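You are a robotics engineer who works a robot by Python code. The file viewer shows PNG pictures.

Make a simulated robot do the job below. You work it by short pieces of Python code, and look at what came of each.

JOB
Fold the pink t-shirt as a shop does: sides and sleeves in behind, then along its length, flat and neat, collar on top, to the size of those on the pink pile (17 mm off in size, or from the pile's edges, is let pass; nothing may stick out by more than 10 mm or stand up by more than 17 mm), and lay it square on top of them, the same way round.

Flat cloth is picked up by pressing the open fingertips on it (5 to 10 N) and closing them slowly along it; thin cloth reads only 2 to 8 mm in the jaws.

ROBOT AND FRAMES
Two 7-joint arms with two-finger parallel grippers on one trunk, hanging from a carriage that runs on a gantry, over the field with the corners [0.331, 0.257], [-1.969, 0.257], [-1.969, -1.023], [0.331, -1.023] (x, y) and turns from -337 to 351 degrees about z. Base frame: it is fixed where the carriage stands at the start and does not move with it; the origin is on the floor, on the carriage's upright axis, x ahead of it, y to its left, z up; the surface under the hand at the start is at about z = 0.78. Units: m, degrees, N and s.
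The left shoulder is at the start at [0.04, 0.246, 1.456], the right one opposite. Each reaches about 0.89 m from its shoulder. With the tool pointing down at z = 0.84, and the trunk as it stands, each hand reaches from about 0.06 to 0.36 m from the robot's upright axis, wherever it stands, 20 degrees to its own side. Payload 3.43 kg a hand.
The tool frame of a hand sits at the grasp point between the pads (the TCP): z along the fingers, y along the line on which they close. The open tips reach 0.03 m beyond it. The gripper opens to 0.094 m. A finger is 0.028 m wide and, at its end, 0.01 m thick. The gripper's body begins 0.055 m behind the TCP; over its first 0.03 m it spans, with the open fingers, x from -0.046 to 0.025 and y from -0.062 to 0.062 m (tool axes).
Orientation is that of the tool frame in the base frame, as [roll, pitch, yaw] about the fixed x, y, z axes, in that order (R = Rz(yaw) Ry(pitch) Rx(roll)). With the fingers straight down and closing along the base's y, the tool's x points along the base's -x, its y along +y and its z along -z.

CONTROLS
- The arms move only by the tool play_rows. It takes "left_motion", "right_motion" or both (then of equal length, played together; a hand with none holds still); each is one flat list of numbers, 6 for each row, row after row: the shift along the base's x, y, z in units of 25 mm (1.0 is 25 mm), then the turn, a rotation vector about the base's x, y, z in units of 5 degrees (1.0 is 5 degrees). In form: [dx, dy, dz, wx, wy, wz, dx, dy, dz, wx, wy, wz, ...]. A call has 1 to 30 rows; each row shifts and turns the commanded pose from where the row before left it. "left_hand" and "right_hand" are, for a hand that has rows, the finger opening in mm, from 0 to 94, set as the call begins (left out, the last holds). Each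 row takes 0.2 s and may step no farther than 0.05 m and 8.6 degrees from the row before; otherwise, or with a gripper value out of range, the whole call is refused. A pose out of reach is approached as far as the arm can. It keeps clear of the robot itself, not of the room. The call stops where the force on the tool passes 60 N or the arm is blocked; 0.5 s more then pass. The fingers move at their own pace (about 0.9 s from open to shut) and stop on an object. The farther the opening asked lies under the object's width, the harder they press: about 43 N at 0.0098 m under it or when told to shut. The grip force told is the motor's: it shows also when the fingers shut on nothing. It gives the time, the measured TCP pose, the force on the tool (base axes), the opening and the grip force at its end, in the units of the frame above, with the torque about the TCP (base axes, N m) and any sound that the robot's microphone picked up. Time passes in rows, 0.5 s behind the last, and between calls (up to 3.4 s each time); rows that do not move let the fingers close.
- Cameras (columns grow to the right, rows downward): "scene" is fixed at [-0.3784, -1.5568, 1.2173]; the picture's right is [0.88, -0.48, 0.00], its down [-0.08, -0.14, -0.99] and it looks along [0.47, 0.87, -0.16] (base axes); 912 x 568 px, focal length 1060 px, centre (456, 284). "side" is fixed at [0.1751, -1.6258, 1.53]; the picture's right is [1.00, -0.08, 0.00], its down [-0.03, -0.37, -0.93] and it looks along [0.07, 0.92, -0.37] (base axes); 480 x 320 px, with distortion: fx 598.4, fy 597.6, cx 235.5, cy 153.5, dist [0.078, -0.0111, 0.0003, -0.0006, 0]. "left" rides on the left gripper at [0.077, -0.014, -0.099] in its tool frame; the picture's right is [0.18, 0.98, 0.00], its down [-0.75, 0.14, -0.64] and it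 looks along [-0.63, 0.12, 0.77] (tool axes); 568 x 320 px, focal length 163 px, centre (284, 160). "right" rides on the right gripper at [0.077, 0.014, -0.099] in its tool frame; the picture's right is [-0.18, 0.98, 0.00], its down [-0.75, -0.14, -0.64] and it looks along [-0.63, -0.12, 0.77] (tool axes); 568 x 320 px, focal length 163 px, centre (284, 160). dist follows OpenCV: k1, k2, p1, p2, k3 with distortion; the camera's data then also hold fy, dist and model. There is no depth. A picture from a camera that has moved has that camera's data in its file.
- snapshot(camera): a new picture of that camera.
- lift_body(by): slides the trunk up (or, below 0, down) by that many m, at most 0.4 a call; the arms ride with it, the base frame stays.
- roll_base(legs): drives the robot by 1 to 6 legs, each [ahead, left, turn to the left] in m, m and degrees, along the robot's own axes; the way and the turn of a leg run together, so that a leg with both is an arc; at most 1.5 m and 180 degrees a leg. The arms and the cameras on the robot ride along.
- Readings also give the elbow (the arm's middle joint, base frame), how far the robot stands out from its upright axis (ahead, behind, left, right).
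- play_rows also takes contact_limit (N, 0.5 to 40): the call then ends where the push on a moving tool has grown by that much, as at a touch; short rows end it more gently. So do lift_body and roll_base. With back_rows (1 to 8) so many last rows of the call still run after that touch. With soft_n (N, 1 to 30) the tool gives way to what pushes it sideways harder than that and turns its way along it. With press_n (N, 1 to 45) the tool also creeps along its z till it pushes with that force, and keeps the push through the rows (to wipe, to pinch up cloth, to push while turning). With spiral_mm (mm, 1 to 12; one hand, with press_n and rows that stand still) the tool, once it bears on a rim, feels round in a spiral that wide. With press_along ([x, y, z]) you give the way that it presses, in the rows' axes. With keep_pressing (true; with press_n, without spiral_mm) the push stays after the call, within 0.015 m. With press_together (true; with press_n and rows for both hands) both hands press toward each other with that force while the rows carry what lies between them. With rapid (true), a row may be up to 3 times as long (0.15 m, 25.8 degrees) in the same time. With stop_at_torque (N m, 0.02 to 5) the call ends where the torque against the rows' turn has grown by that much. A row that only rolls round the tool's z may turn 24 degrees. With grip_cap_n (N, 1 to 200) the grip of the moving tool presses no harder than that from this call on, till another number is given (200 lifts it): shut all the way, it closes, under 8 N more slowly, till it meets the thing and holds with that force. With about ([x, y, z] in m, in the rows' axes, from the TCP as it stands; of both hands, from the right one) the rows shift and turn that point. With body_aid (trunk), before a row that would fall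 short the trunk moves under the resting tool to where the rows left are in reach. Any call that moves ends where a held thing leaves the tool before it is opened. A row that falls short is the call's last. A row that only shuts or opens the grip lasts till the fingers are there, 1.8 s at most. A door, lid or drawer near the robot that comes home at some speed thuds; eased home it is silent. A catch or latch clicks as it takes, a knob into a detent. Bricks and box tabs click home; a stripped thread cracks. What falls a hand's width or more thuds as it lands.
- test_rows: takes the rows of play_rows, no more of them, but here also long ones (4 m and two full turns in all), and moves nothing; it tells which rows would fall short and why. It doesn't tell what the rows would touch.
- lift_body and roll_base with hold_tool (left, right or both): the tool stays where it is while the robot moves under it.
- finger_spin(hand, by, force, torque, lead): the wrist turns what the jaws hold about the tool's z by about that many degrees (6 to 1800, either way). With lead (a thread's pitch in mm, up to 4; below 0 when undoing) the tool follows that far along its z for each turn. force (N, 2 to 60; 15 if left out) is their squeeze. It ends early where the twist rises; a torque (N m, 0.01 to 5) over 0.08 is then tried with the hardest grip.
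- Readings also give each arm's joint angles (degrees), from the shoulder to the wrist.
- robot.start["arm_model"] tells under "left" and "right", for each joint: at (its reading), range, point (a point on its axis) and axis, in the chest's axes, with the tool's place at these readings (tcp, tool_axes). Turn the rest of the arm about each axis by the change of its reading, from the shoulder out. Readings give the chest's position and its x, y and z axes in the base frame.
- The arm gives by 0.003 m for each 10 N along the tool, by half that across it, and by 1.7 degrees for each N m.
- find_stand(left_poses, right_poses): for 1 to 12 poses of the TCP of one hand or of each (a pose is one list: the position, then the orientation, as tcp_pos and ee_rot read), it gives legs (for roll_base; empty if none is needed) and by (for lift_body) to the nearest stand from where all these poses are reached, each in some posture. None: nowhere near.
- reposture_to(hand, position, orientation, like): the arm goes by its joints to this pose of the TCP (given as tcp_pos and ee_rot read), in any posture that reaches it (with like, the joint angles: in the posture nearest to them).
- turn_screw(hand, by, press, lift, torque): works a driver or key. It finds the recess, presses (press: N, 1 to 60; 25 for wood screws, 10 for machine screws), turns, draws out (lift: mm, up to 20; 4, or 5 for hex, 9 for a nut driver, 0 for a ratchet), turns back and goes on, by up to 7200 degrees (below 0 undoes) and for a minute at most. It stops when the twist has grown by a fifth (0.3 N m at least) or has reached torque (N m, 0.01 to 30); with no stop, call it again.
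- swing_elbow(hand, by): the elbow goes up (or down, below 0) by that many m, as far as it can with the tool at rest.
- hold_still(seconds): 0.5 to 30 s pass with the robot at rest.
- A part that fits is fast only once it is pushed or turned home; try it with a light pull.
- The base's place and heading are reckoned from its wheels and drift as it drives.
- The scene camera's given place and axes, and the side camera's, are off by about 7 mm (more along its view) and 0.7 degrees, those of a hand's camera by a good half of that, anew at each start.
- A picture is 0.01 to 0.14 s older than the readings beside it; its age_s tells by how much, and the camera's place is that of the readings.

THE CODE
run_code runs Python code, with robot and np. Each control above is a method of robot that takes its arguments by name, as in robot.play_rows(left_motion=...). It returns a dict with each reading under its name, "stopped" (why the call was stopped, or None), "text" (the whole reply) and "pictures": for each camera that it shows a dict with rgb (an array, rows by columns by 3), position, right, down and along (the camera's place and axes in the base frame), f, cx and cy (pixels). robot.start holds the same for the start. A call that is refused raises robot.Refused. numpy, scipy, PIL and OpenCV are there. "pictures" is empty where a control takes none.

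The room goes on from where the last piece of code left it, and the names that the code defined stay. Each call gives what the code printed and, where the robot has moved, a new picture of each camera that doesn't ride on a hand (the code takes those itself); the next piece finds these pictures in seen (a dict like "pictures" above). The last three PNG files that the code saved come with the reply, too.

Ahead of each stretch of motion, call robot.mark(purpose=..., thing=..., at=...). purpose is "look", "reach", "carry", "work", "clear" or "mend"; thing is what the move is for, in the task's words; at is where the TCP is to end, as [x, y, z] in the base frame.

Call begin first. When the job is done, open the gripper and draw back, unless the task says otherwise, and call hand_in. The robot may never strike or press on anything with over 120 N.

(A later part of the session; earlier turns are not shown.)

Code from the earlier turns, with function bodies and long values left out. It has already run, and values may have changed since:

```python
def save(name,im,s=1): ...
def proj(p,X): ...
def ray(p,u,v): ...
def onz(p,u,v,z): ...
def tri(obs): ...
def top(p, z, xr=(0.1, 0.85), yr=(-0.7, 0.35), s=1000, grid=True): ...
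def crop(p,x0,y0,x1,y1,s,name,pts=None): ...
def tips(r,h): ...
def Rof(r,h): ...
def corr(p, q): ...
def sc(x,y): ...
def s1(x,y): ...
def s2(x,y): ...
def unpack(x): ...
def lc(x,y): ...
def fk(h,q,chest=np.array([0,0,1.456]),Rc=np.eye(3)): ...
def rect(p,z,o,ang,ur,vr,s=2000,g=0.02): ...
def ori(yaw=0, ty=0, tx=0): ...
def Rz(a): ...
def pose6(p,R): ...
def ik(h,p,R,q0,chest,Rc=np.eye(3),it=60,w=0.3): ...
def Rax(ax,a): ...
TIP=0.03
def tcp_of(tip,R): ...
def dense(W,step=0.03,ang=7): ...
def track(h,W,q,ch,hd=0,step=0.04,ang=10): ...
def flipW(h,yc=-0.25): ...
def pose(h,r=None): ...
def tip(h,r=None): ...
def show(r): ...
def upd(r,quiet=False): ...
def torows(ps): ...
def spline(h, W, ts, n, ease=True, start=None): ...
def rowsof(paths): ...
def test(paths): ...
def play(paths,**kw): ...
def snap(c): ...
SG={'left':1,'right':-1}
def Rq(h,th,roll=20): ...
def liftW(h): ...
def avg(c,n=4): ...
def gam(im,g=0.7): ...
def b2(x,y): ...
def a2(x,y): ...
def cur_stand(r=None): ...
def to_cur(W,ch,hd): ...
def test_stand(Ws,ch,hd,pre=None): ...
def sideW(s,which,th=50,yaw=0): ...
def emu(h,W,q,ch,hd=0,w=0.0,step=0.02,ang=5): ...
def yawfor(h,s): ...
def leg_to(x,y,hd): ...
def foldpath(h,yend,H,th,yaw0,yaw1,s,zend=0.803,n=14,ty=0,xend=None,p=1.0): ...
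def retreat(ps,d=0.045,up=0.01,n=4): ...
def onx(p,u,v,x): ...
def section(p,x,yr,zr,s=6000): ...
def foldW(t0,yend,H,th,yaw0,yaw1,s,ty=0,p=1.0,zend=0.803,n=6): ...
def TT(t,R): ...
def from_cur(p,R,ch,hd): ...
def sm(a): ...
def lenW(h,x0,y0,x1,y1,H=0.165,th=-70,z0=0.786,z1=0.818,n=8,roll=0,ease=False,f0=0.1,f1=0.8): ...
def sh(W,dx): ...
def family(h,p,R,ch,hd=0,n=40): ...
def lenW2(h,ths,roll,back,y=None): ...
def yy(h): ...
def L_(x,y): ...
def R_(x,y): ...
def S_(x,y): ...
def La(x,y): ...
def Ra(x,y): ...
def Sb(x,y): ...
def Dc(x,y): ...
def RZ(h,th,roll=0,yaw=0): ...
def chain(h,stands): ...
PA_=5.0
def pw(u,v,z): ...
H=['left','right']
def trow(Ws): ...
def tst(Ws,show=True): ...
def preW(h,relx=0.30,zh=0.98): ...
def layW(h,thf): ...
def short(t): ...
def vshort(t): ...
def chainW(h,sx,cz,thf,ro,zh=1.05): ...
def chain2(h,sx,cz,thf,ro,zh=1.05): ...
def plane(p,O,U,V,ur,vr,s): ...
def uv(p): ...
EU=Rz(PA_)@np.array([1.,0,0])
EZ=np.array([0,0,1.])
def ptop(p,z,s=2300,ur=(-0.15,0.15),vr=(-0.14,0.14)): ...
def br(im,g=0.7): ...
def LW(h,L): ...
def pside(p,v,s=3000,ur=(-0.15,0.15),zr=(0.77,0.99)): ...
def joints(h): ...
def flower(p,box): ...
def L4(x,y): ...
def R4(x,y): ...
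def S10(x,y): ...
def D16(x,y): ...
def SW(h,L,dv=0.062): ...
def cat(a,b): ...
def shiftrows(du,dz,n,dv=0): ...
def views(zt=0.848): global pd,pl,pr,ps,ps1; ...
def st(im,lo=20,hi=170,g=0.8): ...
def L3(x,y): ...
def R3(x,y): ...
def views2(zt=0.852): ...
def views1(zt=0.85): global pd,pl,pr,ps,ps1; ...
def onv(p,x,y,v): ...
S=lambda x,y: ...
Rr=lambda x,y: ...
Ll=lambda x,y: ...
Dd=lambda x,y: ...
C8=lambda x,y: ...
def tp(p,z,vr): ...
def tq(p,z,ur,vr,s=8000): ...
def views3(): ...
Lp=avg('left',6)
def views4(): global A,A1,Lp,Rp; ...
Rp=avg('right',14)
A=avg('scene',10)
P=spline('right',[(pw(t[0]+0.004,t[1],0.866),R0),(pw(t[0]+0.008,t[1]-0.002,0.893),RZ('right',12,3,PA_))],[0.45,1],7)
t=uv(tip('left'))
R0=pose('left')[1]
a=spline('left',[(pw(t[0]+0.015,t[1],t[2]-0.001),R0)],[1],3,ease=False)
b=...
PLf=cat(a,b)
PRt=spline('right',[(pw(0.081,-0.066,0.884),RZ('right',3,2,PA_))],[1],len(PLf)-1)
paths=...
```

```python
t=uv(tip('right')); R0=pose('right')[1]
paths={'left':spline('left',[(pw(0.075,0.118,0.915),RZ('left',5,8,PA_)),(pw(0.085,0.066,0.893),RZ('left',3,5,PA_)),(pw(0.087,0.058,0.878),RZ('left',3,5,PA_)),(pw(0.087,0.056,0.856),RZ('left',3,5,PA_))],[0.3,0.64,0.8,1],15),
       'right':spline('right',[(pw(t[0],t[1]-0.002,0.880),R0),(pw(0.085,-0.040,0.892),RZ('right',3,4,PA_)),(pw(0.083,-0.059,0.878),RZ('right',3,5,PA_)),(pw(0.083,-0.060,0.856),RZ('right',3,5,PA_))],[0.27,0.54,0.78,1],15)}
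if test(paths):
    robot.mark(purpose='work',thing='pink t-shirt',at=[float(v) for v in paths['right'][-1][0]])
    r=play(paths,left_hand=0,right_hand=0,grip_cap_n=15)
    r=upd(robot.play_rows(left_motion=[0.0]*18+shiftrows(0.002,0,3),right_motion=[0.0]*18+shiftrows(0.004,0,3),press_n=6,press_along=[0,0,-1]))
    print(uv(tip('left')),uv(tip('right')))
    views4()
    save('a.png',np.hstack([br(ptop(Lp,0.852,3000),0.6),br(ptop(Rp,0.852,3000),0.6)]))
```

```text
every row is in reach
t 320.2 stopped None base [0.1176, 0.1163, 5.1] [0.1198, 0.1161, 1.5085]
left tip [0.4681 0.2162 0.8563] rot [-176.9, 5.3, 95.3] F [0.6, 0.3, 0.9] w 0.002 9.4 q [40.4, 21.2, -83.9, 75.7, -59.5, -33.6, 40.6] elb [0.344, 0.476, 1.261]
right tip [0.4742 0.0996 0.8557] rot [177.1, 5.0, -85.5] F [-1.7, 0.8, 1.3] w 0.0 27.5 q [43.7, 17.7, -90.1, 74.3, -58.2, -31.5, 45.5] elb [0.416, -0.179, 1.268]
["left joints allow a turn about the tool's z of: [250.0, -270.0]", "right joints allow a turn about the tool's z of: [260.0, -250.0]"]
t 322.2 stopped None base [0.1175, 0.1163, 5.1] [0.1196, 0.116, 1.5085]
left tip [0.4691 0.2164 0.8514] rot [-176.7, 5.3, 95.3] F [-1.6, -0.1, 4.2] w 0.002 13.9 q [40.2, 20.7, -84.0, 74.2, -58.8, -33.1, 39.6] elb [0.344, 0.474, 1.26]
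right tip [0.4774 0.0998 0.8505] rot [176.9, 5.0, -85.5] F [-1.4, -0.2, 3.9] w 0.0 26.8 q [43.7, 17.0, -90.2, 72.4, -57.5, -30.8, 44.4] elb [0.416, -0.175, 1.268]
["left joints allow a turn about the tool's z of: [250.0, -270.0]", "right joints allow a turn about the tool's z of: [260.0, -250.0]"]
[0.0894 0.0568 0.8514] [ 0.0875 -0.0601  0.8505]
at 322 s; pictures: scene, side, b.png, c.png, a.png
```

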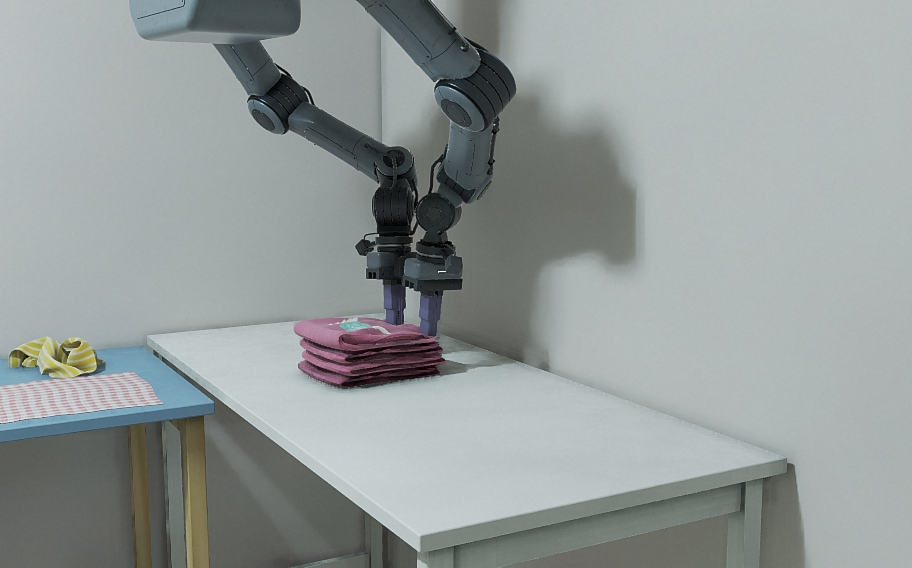

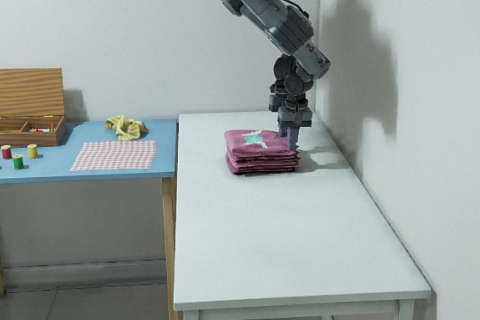

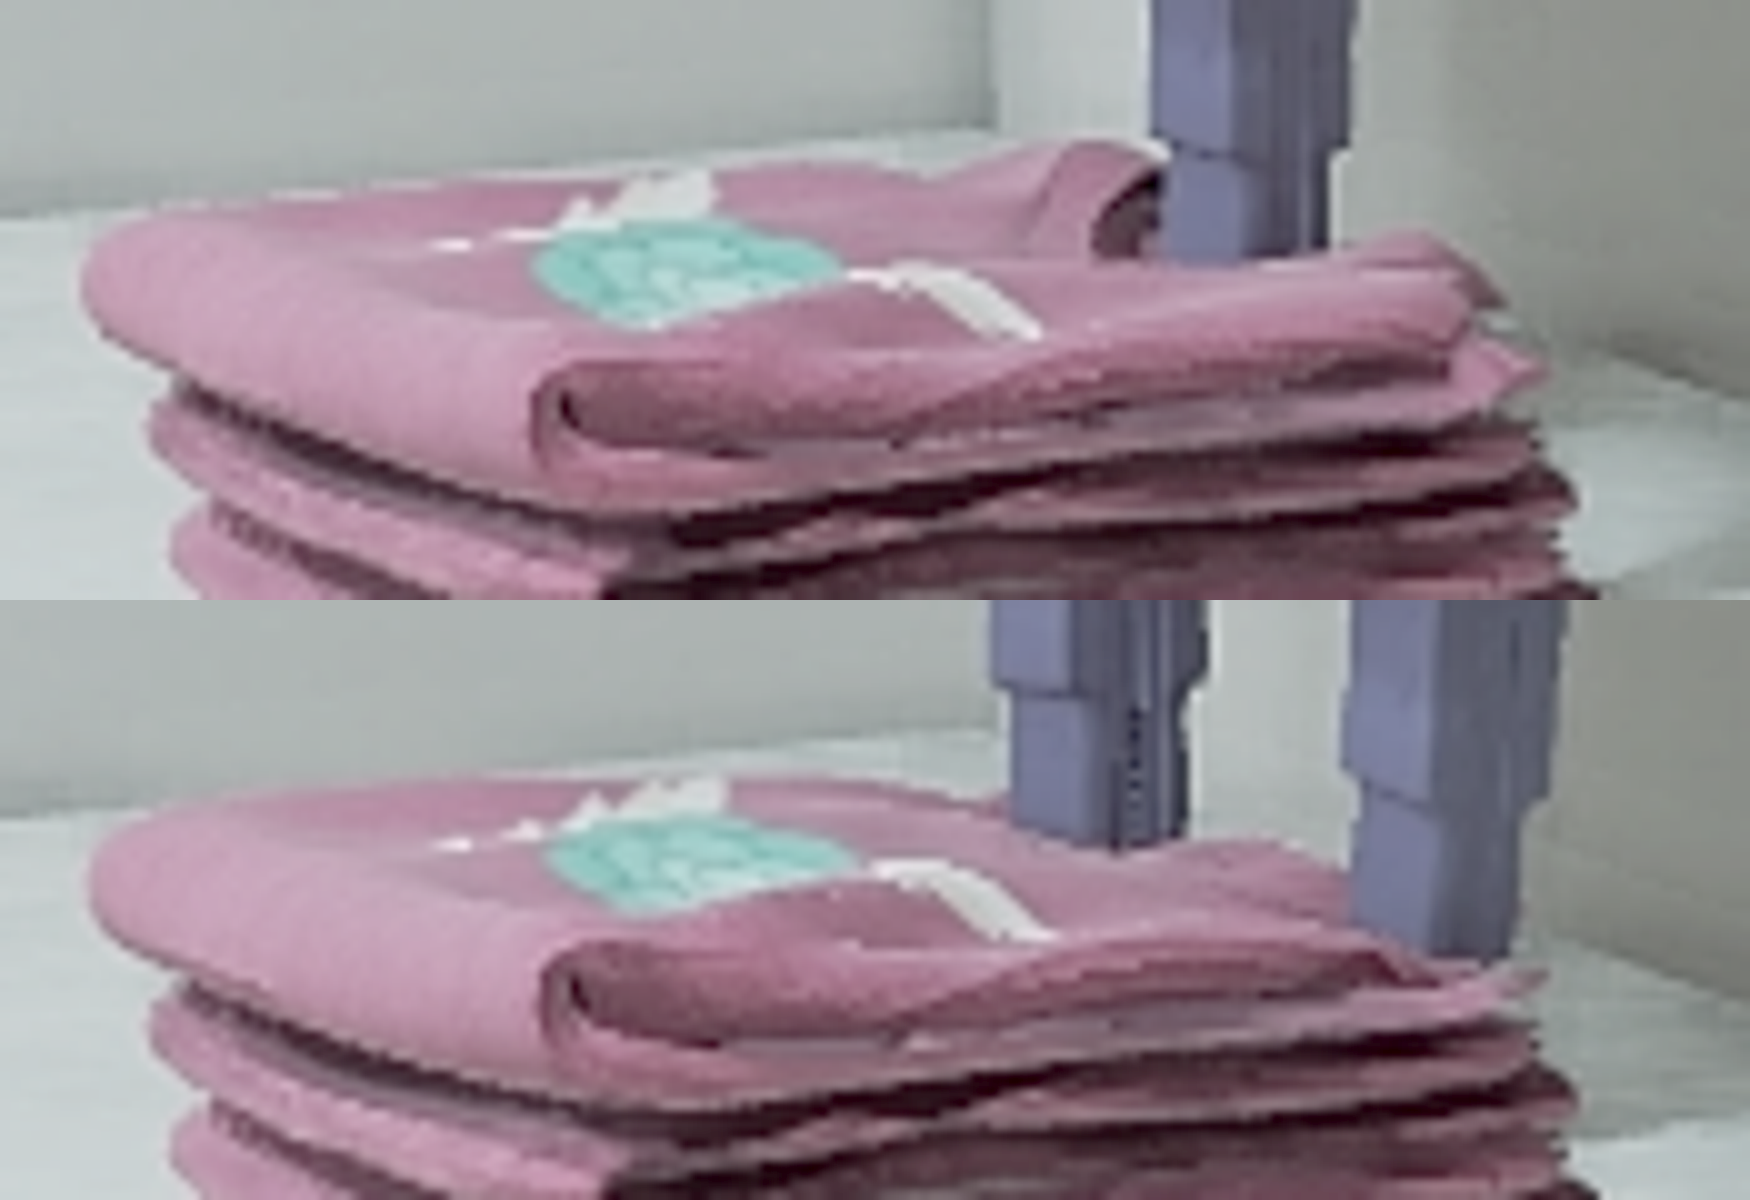

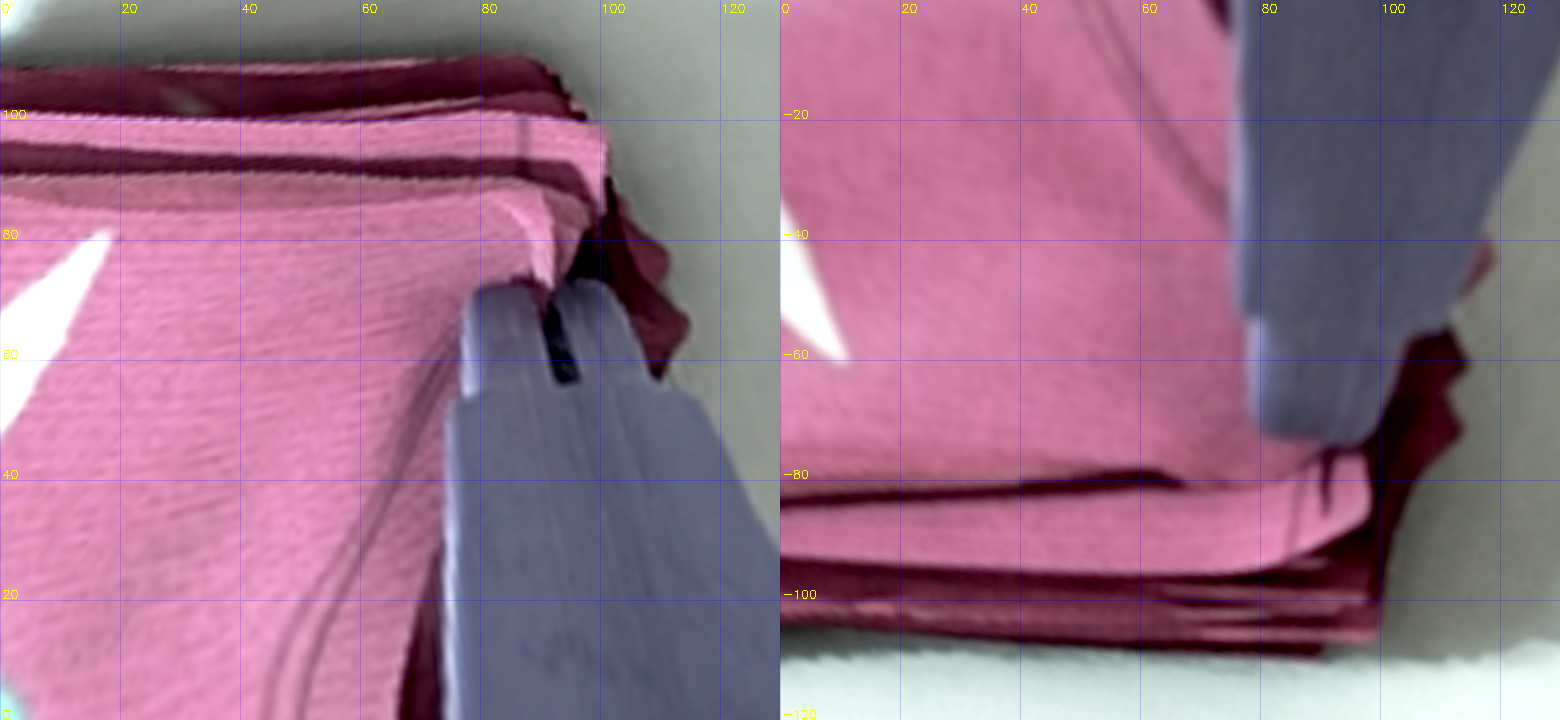

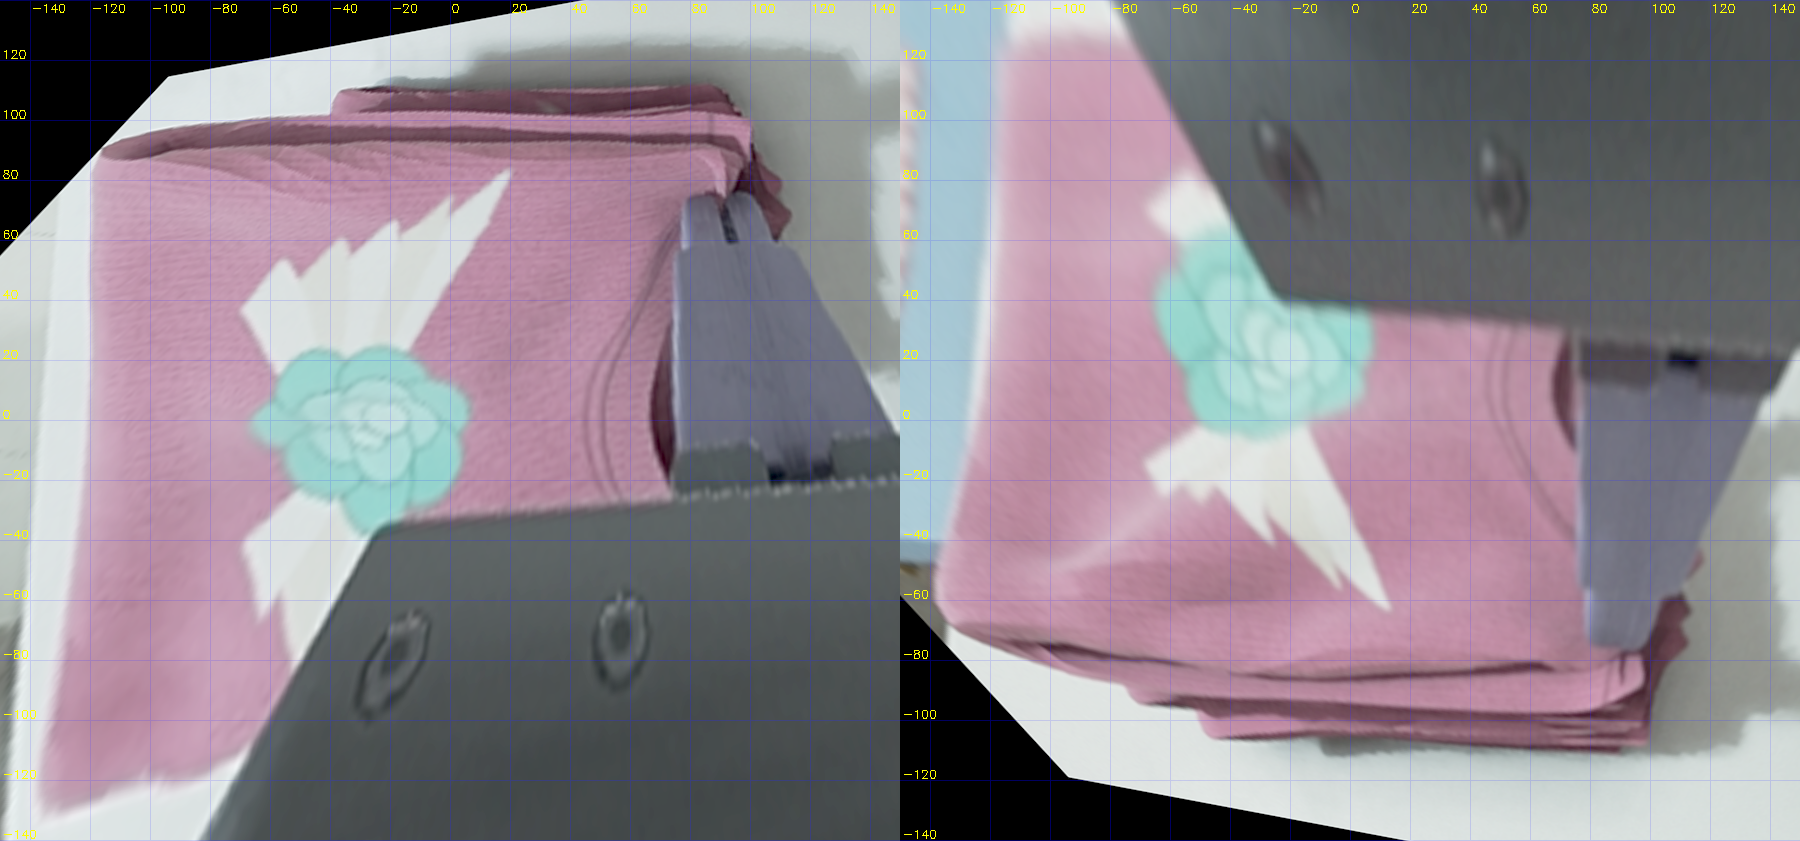

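```python
paths={}
VF={'left':0.056,'right':-0.054}
for h in H:
    t=uv(tip(h)); R0=pose(h)[1]
    p0=pose(h)
    b=spline(h,[(pw(t[0],t[1],0.874),R0),(pw(t[0]-0.012,t[1],0.900),R0),(pw(-0.03,VF[h]+SG[h]*0.006,0.915),RZ(h,-1,6,PA_))],[0.28,0.5,1],12)
    paths[h]=[b[0]]*3+b
if test(paths):
    robot.mark(purpose='clear',thing='pink t-shirt',at=[float(v) for v in paths['right'][7][0]])
    r=play({h:paths[h][:9] for h in H},left_hand=14,right_hand=6,grip_cap_n=200)
    robot.mark(purpose='reach',thing='pink t-shirt',at=[float(v) for v in paths['right'][-1][0]])
    r=play({h:paths[h][8:] for h in H},left_hand=60,right_hand=60)
    print(uv(tip('left')),uv(tip('right')))
    views4()
    save('a.png',np.hstack([br(ptop(Lp,0.856,3000),0.6),br(ptop(Rp,0.856,3000),0.6)]))
    D=avg('side',4)
    save('c.png',np.hstack([br(pside(A,-0.090,zr=(0.80,0.91))),br(pside(D,-0.090,zr=(0.80,0.91)))]))
```

```text
every row is in reach
t 326.2 stopped None base [0.1176, 0.1163, 5.1] [0.1198, 0.1161, 1.5085]
left tip [0.4656 0.2154 0.8882] rot [-176.9, 5.3, 95.3] F [1.0, -0.3, -0.3] w 0.0139 0.0 q [41.4, 23.2, -81.8, 82.1, -65.2, -35.1, 46.0] elb [0.346, 0.488, 1.269]
right tip [0.4735 0.099  0.8883] rot [177.1, 4.8, -85.4] F [0.2, -0.3, 0.4] w 0.006 0.0 q [45.1, 19.6, -87.8, 80.7, -63.9, -33.2, 50.6] elb [0.421, -0.19, 1.277]
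["left joints allow a turn about the tool's z of: [250.0, -280.0]", "right joints allow a turn about the tool's z of: [280.0, -260.0]"]
t 328.1 stopped None base [0.1176, 0.1163, 5.1] [0.12, 0.1161, 1.5085]
left tip [0.3502 0.2116 0.914 ] rot [178.8, 6.0, 95.0] F [0.8, -0.3, -0.5] w 0.0604 0.1 q [33.0, 32.3, -85.6, 106.9, -63.1, -50.7, 56.6] elb [0.292, 0.533, 1.256]
right tip [0.361  0.0896 0.9148] rot [-178.7, 5.9, -84.7] F [0.8, 1.0, 0.5] w 0.0598 0.1 q [38.7, 26.8, -92.4, 104.5, -63.4, -49.1, 63.2] elb [0.388, -0.233, 1.261]
["left joints allow a turn about the tool's z of: [260.0, -300.0]", "right joints allow a turn about the tool's z of: [300.0, -270.0]"]
[-0.0295  0.0624  0.914 ] [-0.0294 -0.06    0.9148]
at 328 s; pictures: scene, side, b.png, a.png, c.png
```

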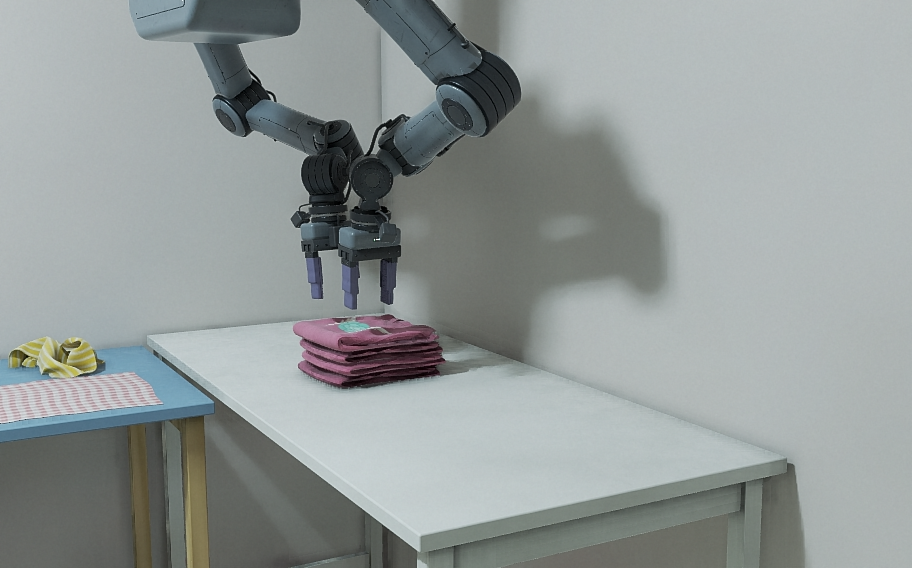

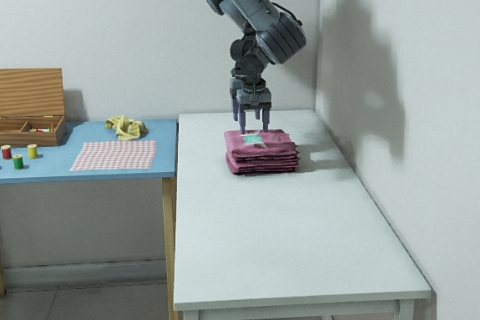

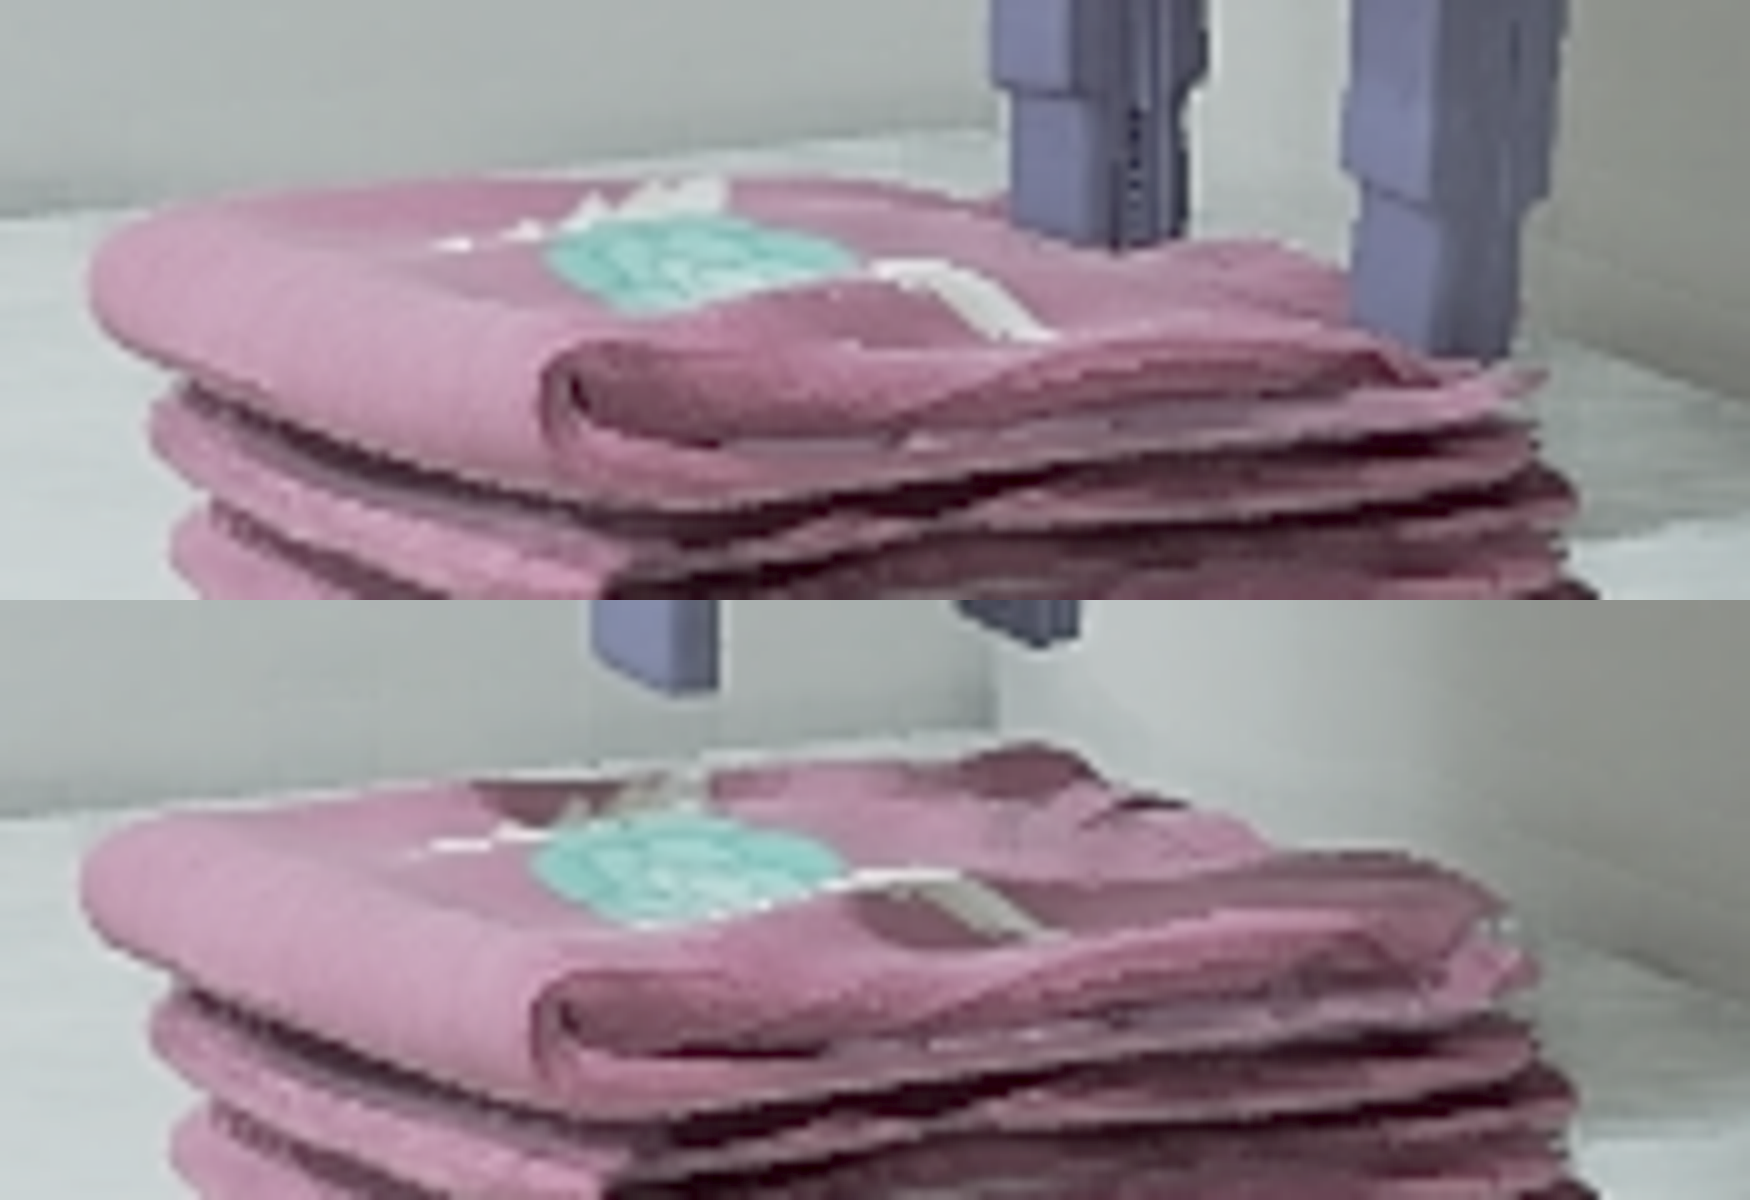

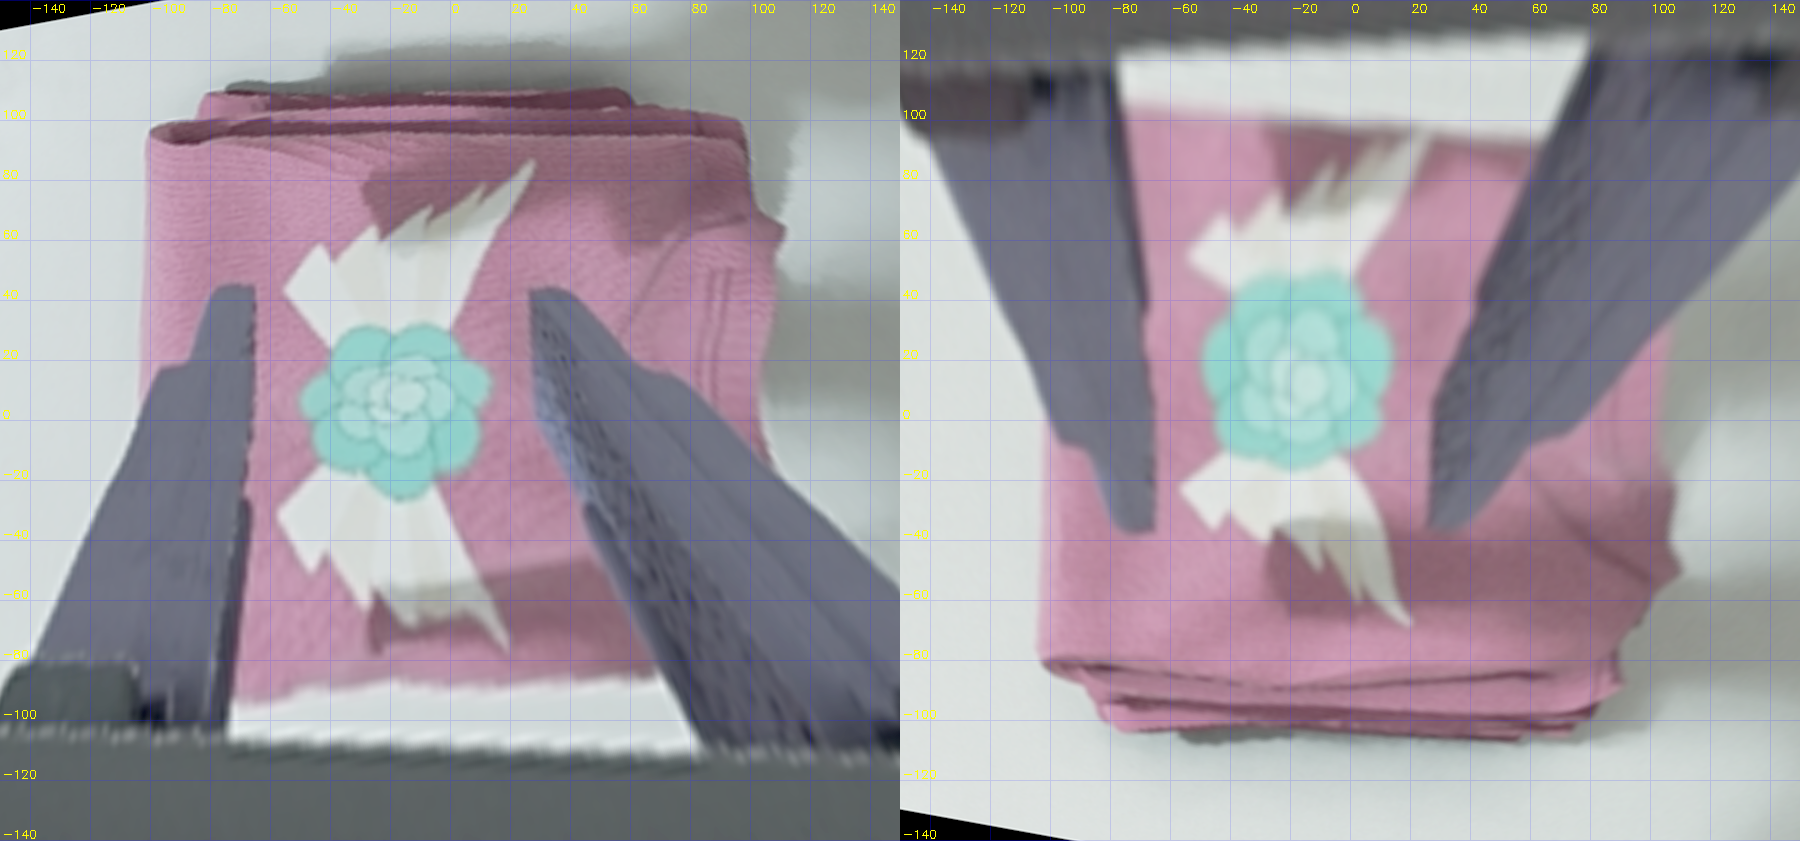

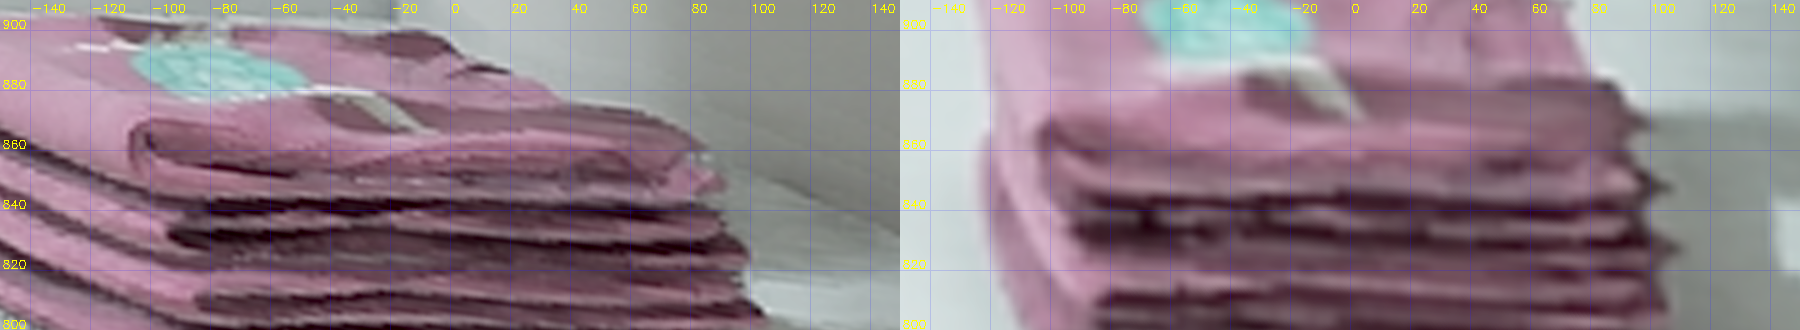

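```python
S2=lambda x,y:(285+x/10,300+(y-600)/10)
for nm,(x,y),vs in [('l shoulder bump',(1040,743),[0.07,0.08,0.09]),('l edge',(820,765),[0.075,0.09]),('l edge2',(520,779),[0.075,0.09]),('l fold',(190,812),[0.075,0.09]),('r ridge',(920,868),[-0.025,-0.035,-0.045]),('r ridge2',(760,905),[-0.035,-0.045,-0.06]),('r fold',(600,950),[-0.06,-0.075]),('r collar',(1380,850),[-0.035,-0.045,-0.055]),('neck',(1200,805),[0.03,0.05])]:
    print(nm,[np.round(onv(A,*S2(x,y),v),3).tolist() for v in vs])
# print points by the two hand cameras (given on the z=0.856 plane pictures)
def back(p,u,v,z=0.856): return proj(p,pw(u/1000,v/1000,z))[0]
for k,a,b in [('wL tip',(28,87),(27,98)),('wR tip',(19,-78),(20,-69)),('flower',(-15.5,6),(-15.5,12)),('wL rear',(-55.5,43.5),(-55,54.5)),('wR rear',(-58,-32),(-57.5,-23.5)),('wL f2',(-43.5,58.5),(-42,68)),('wR f2',(-46.5,-51.5),(-45,-37)),('wR f3',(-27,-63),(-27,-41)),('wR f4',(-12,-68),(-11,-50))]:
    X,e=tri([(Lp,*back(Lp,*a)),(Rp,*back(Rp,*b))]); print(k,np.round(uv(X),4))
```

```text
l shoulder bump [[0.085, 0.07, 0.866], [0.09, 0.08, 0.864], [0.096, 0.09, 0.862]]
l edge [[0.04, 0.075, 0.866], [0.049, 0.09, 0.863]]
l edge2 [[-0.022, 0.075, 0.87], [-0.014, 0.09, 0.867]]
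l fold [[-0.088, 0.075, 0.871], [-0.081, 0.09, 0.868]]
r ridge [[0.004, -0.025, 0.866], [-0.002, -0.035, 0.869], [-0.007, -0.045, 0.871]]
r ridge2 [[-0.034, -0.035, 0.866], [-0.039, -0.045, 0.868], [-0.047, -0.06, 0.871]]
r fold [[-0.078, -0.06, 0.867], [-0.086, -0.075, 0.87]]
r collar [[0.094, -0.035, 0.862], [0.087, -0.045, 0.864], [0.081, -0.055, 0.866]]
neck [[0.095, 0.03, 0.86], [0.107, 0.05, 0.855]]
wL tip [0.0248 0.0894 0.8623]
wR tip [ 0.0175 -0.0715  0.8611]
flower [-0.0161  0.0088  0.8594]
wL rear [-0.055   0.0474  0.8622]
wR rear [-0.0575 -0.0269  0.8608]
wL f2 [-0.0429  0.0614  0.8614]
wR f2 [-0.0459 -0.0422  0.864 ]
wR f3 [-0.0284 -0.0484  0.8679]
wR f4 [-0.0135 -0.0557  0.8659]
at 328 s; pictures: none, as the robot has not moved
```

```python
RLp=RZ('left',-6,5,PA_); RRp=RZ('right',-1,5,PA_)
paths={'left':spline('left',[(pw(-0.051,0.060,0.885),RLp),(pw(-0.052,0.060,0.859),RLp),(pw(-0.053,0.059,0.8575),RLp)],[0.42,0.8,1],10),
       'right':spline('right',[(pw(-0.052,-0.050,0.885),RRp),(pw(-0.053,-0.050,0.856),RRp),(pw(-0.053,-0.055,0.854),RRp)],[0.38,0.72,1],10)}
up={}
for h in H:
    e=paths[h][-1]; t=uv(e[0]+e[1][:,2]*TIP)
    up[h]=spline(h,[(pw(t[0],t[1],0.882),e[1]),(pw(t[0]+0.01,t[1]+SG[h]*0.012,0.91),e[1]),(pw(0.015,SG[h]*0.105,0.945),RZ(h,3,6,PA_))],[0.3,0.52,1],11,start=e)
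full={h:cat(paths[h]+[paths[h][-1]]*2,up[h]) for h in H}
if test(full):
    robot.mark(purpose='work',thing='pink t-shirt',at=[float(v) for v in paths['right'][-1][0]])
    r=play(paths)
    print(uv(tip('left')),uv(tip('right')))
    views1(0.856)
```

```text
every row is in reach
t 330.6 stopped None base [0.1176, 0.1163, 5.1] [0.1198, 0.1164, 1.5084]
left tip [0.3269 0.206  0.8579] rot [174.1, 4.9, 94.5] F [-0.3, -0.6, 2.7] w 0.0604 0.0 q [31.3, 31.1, -97.1, 101.2, -39.4, -55.7, 42.8] elb [0.281, 0.526, 1.245]
right tip [0.3365 0.0945 0.855 ] rot [-178.9, 5.1, -84.7] F [-1.0, 2.3, 3.4] w 0.0598 0.1 q [35.0, 24.0, -98.0, 95.4, -49.6, -49.7, 52.9] elb [0.37, -0.219, 1.242]
["left joints allow a turn about the tool's z of: [260.0, -280.0]", "right joints allow a turn about the tool's z of: [280.0, -260.0]"]
[-0.0532  0.0589  0.8579] [-0.0533 -0.053   0.855 ]
at 333 s; pictures: scene, side, a.png, b.png, c.png
```

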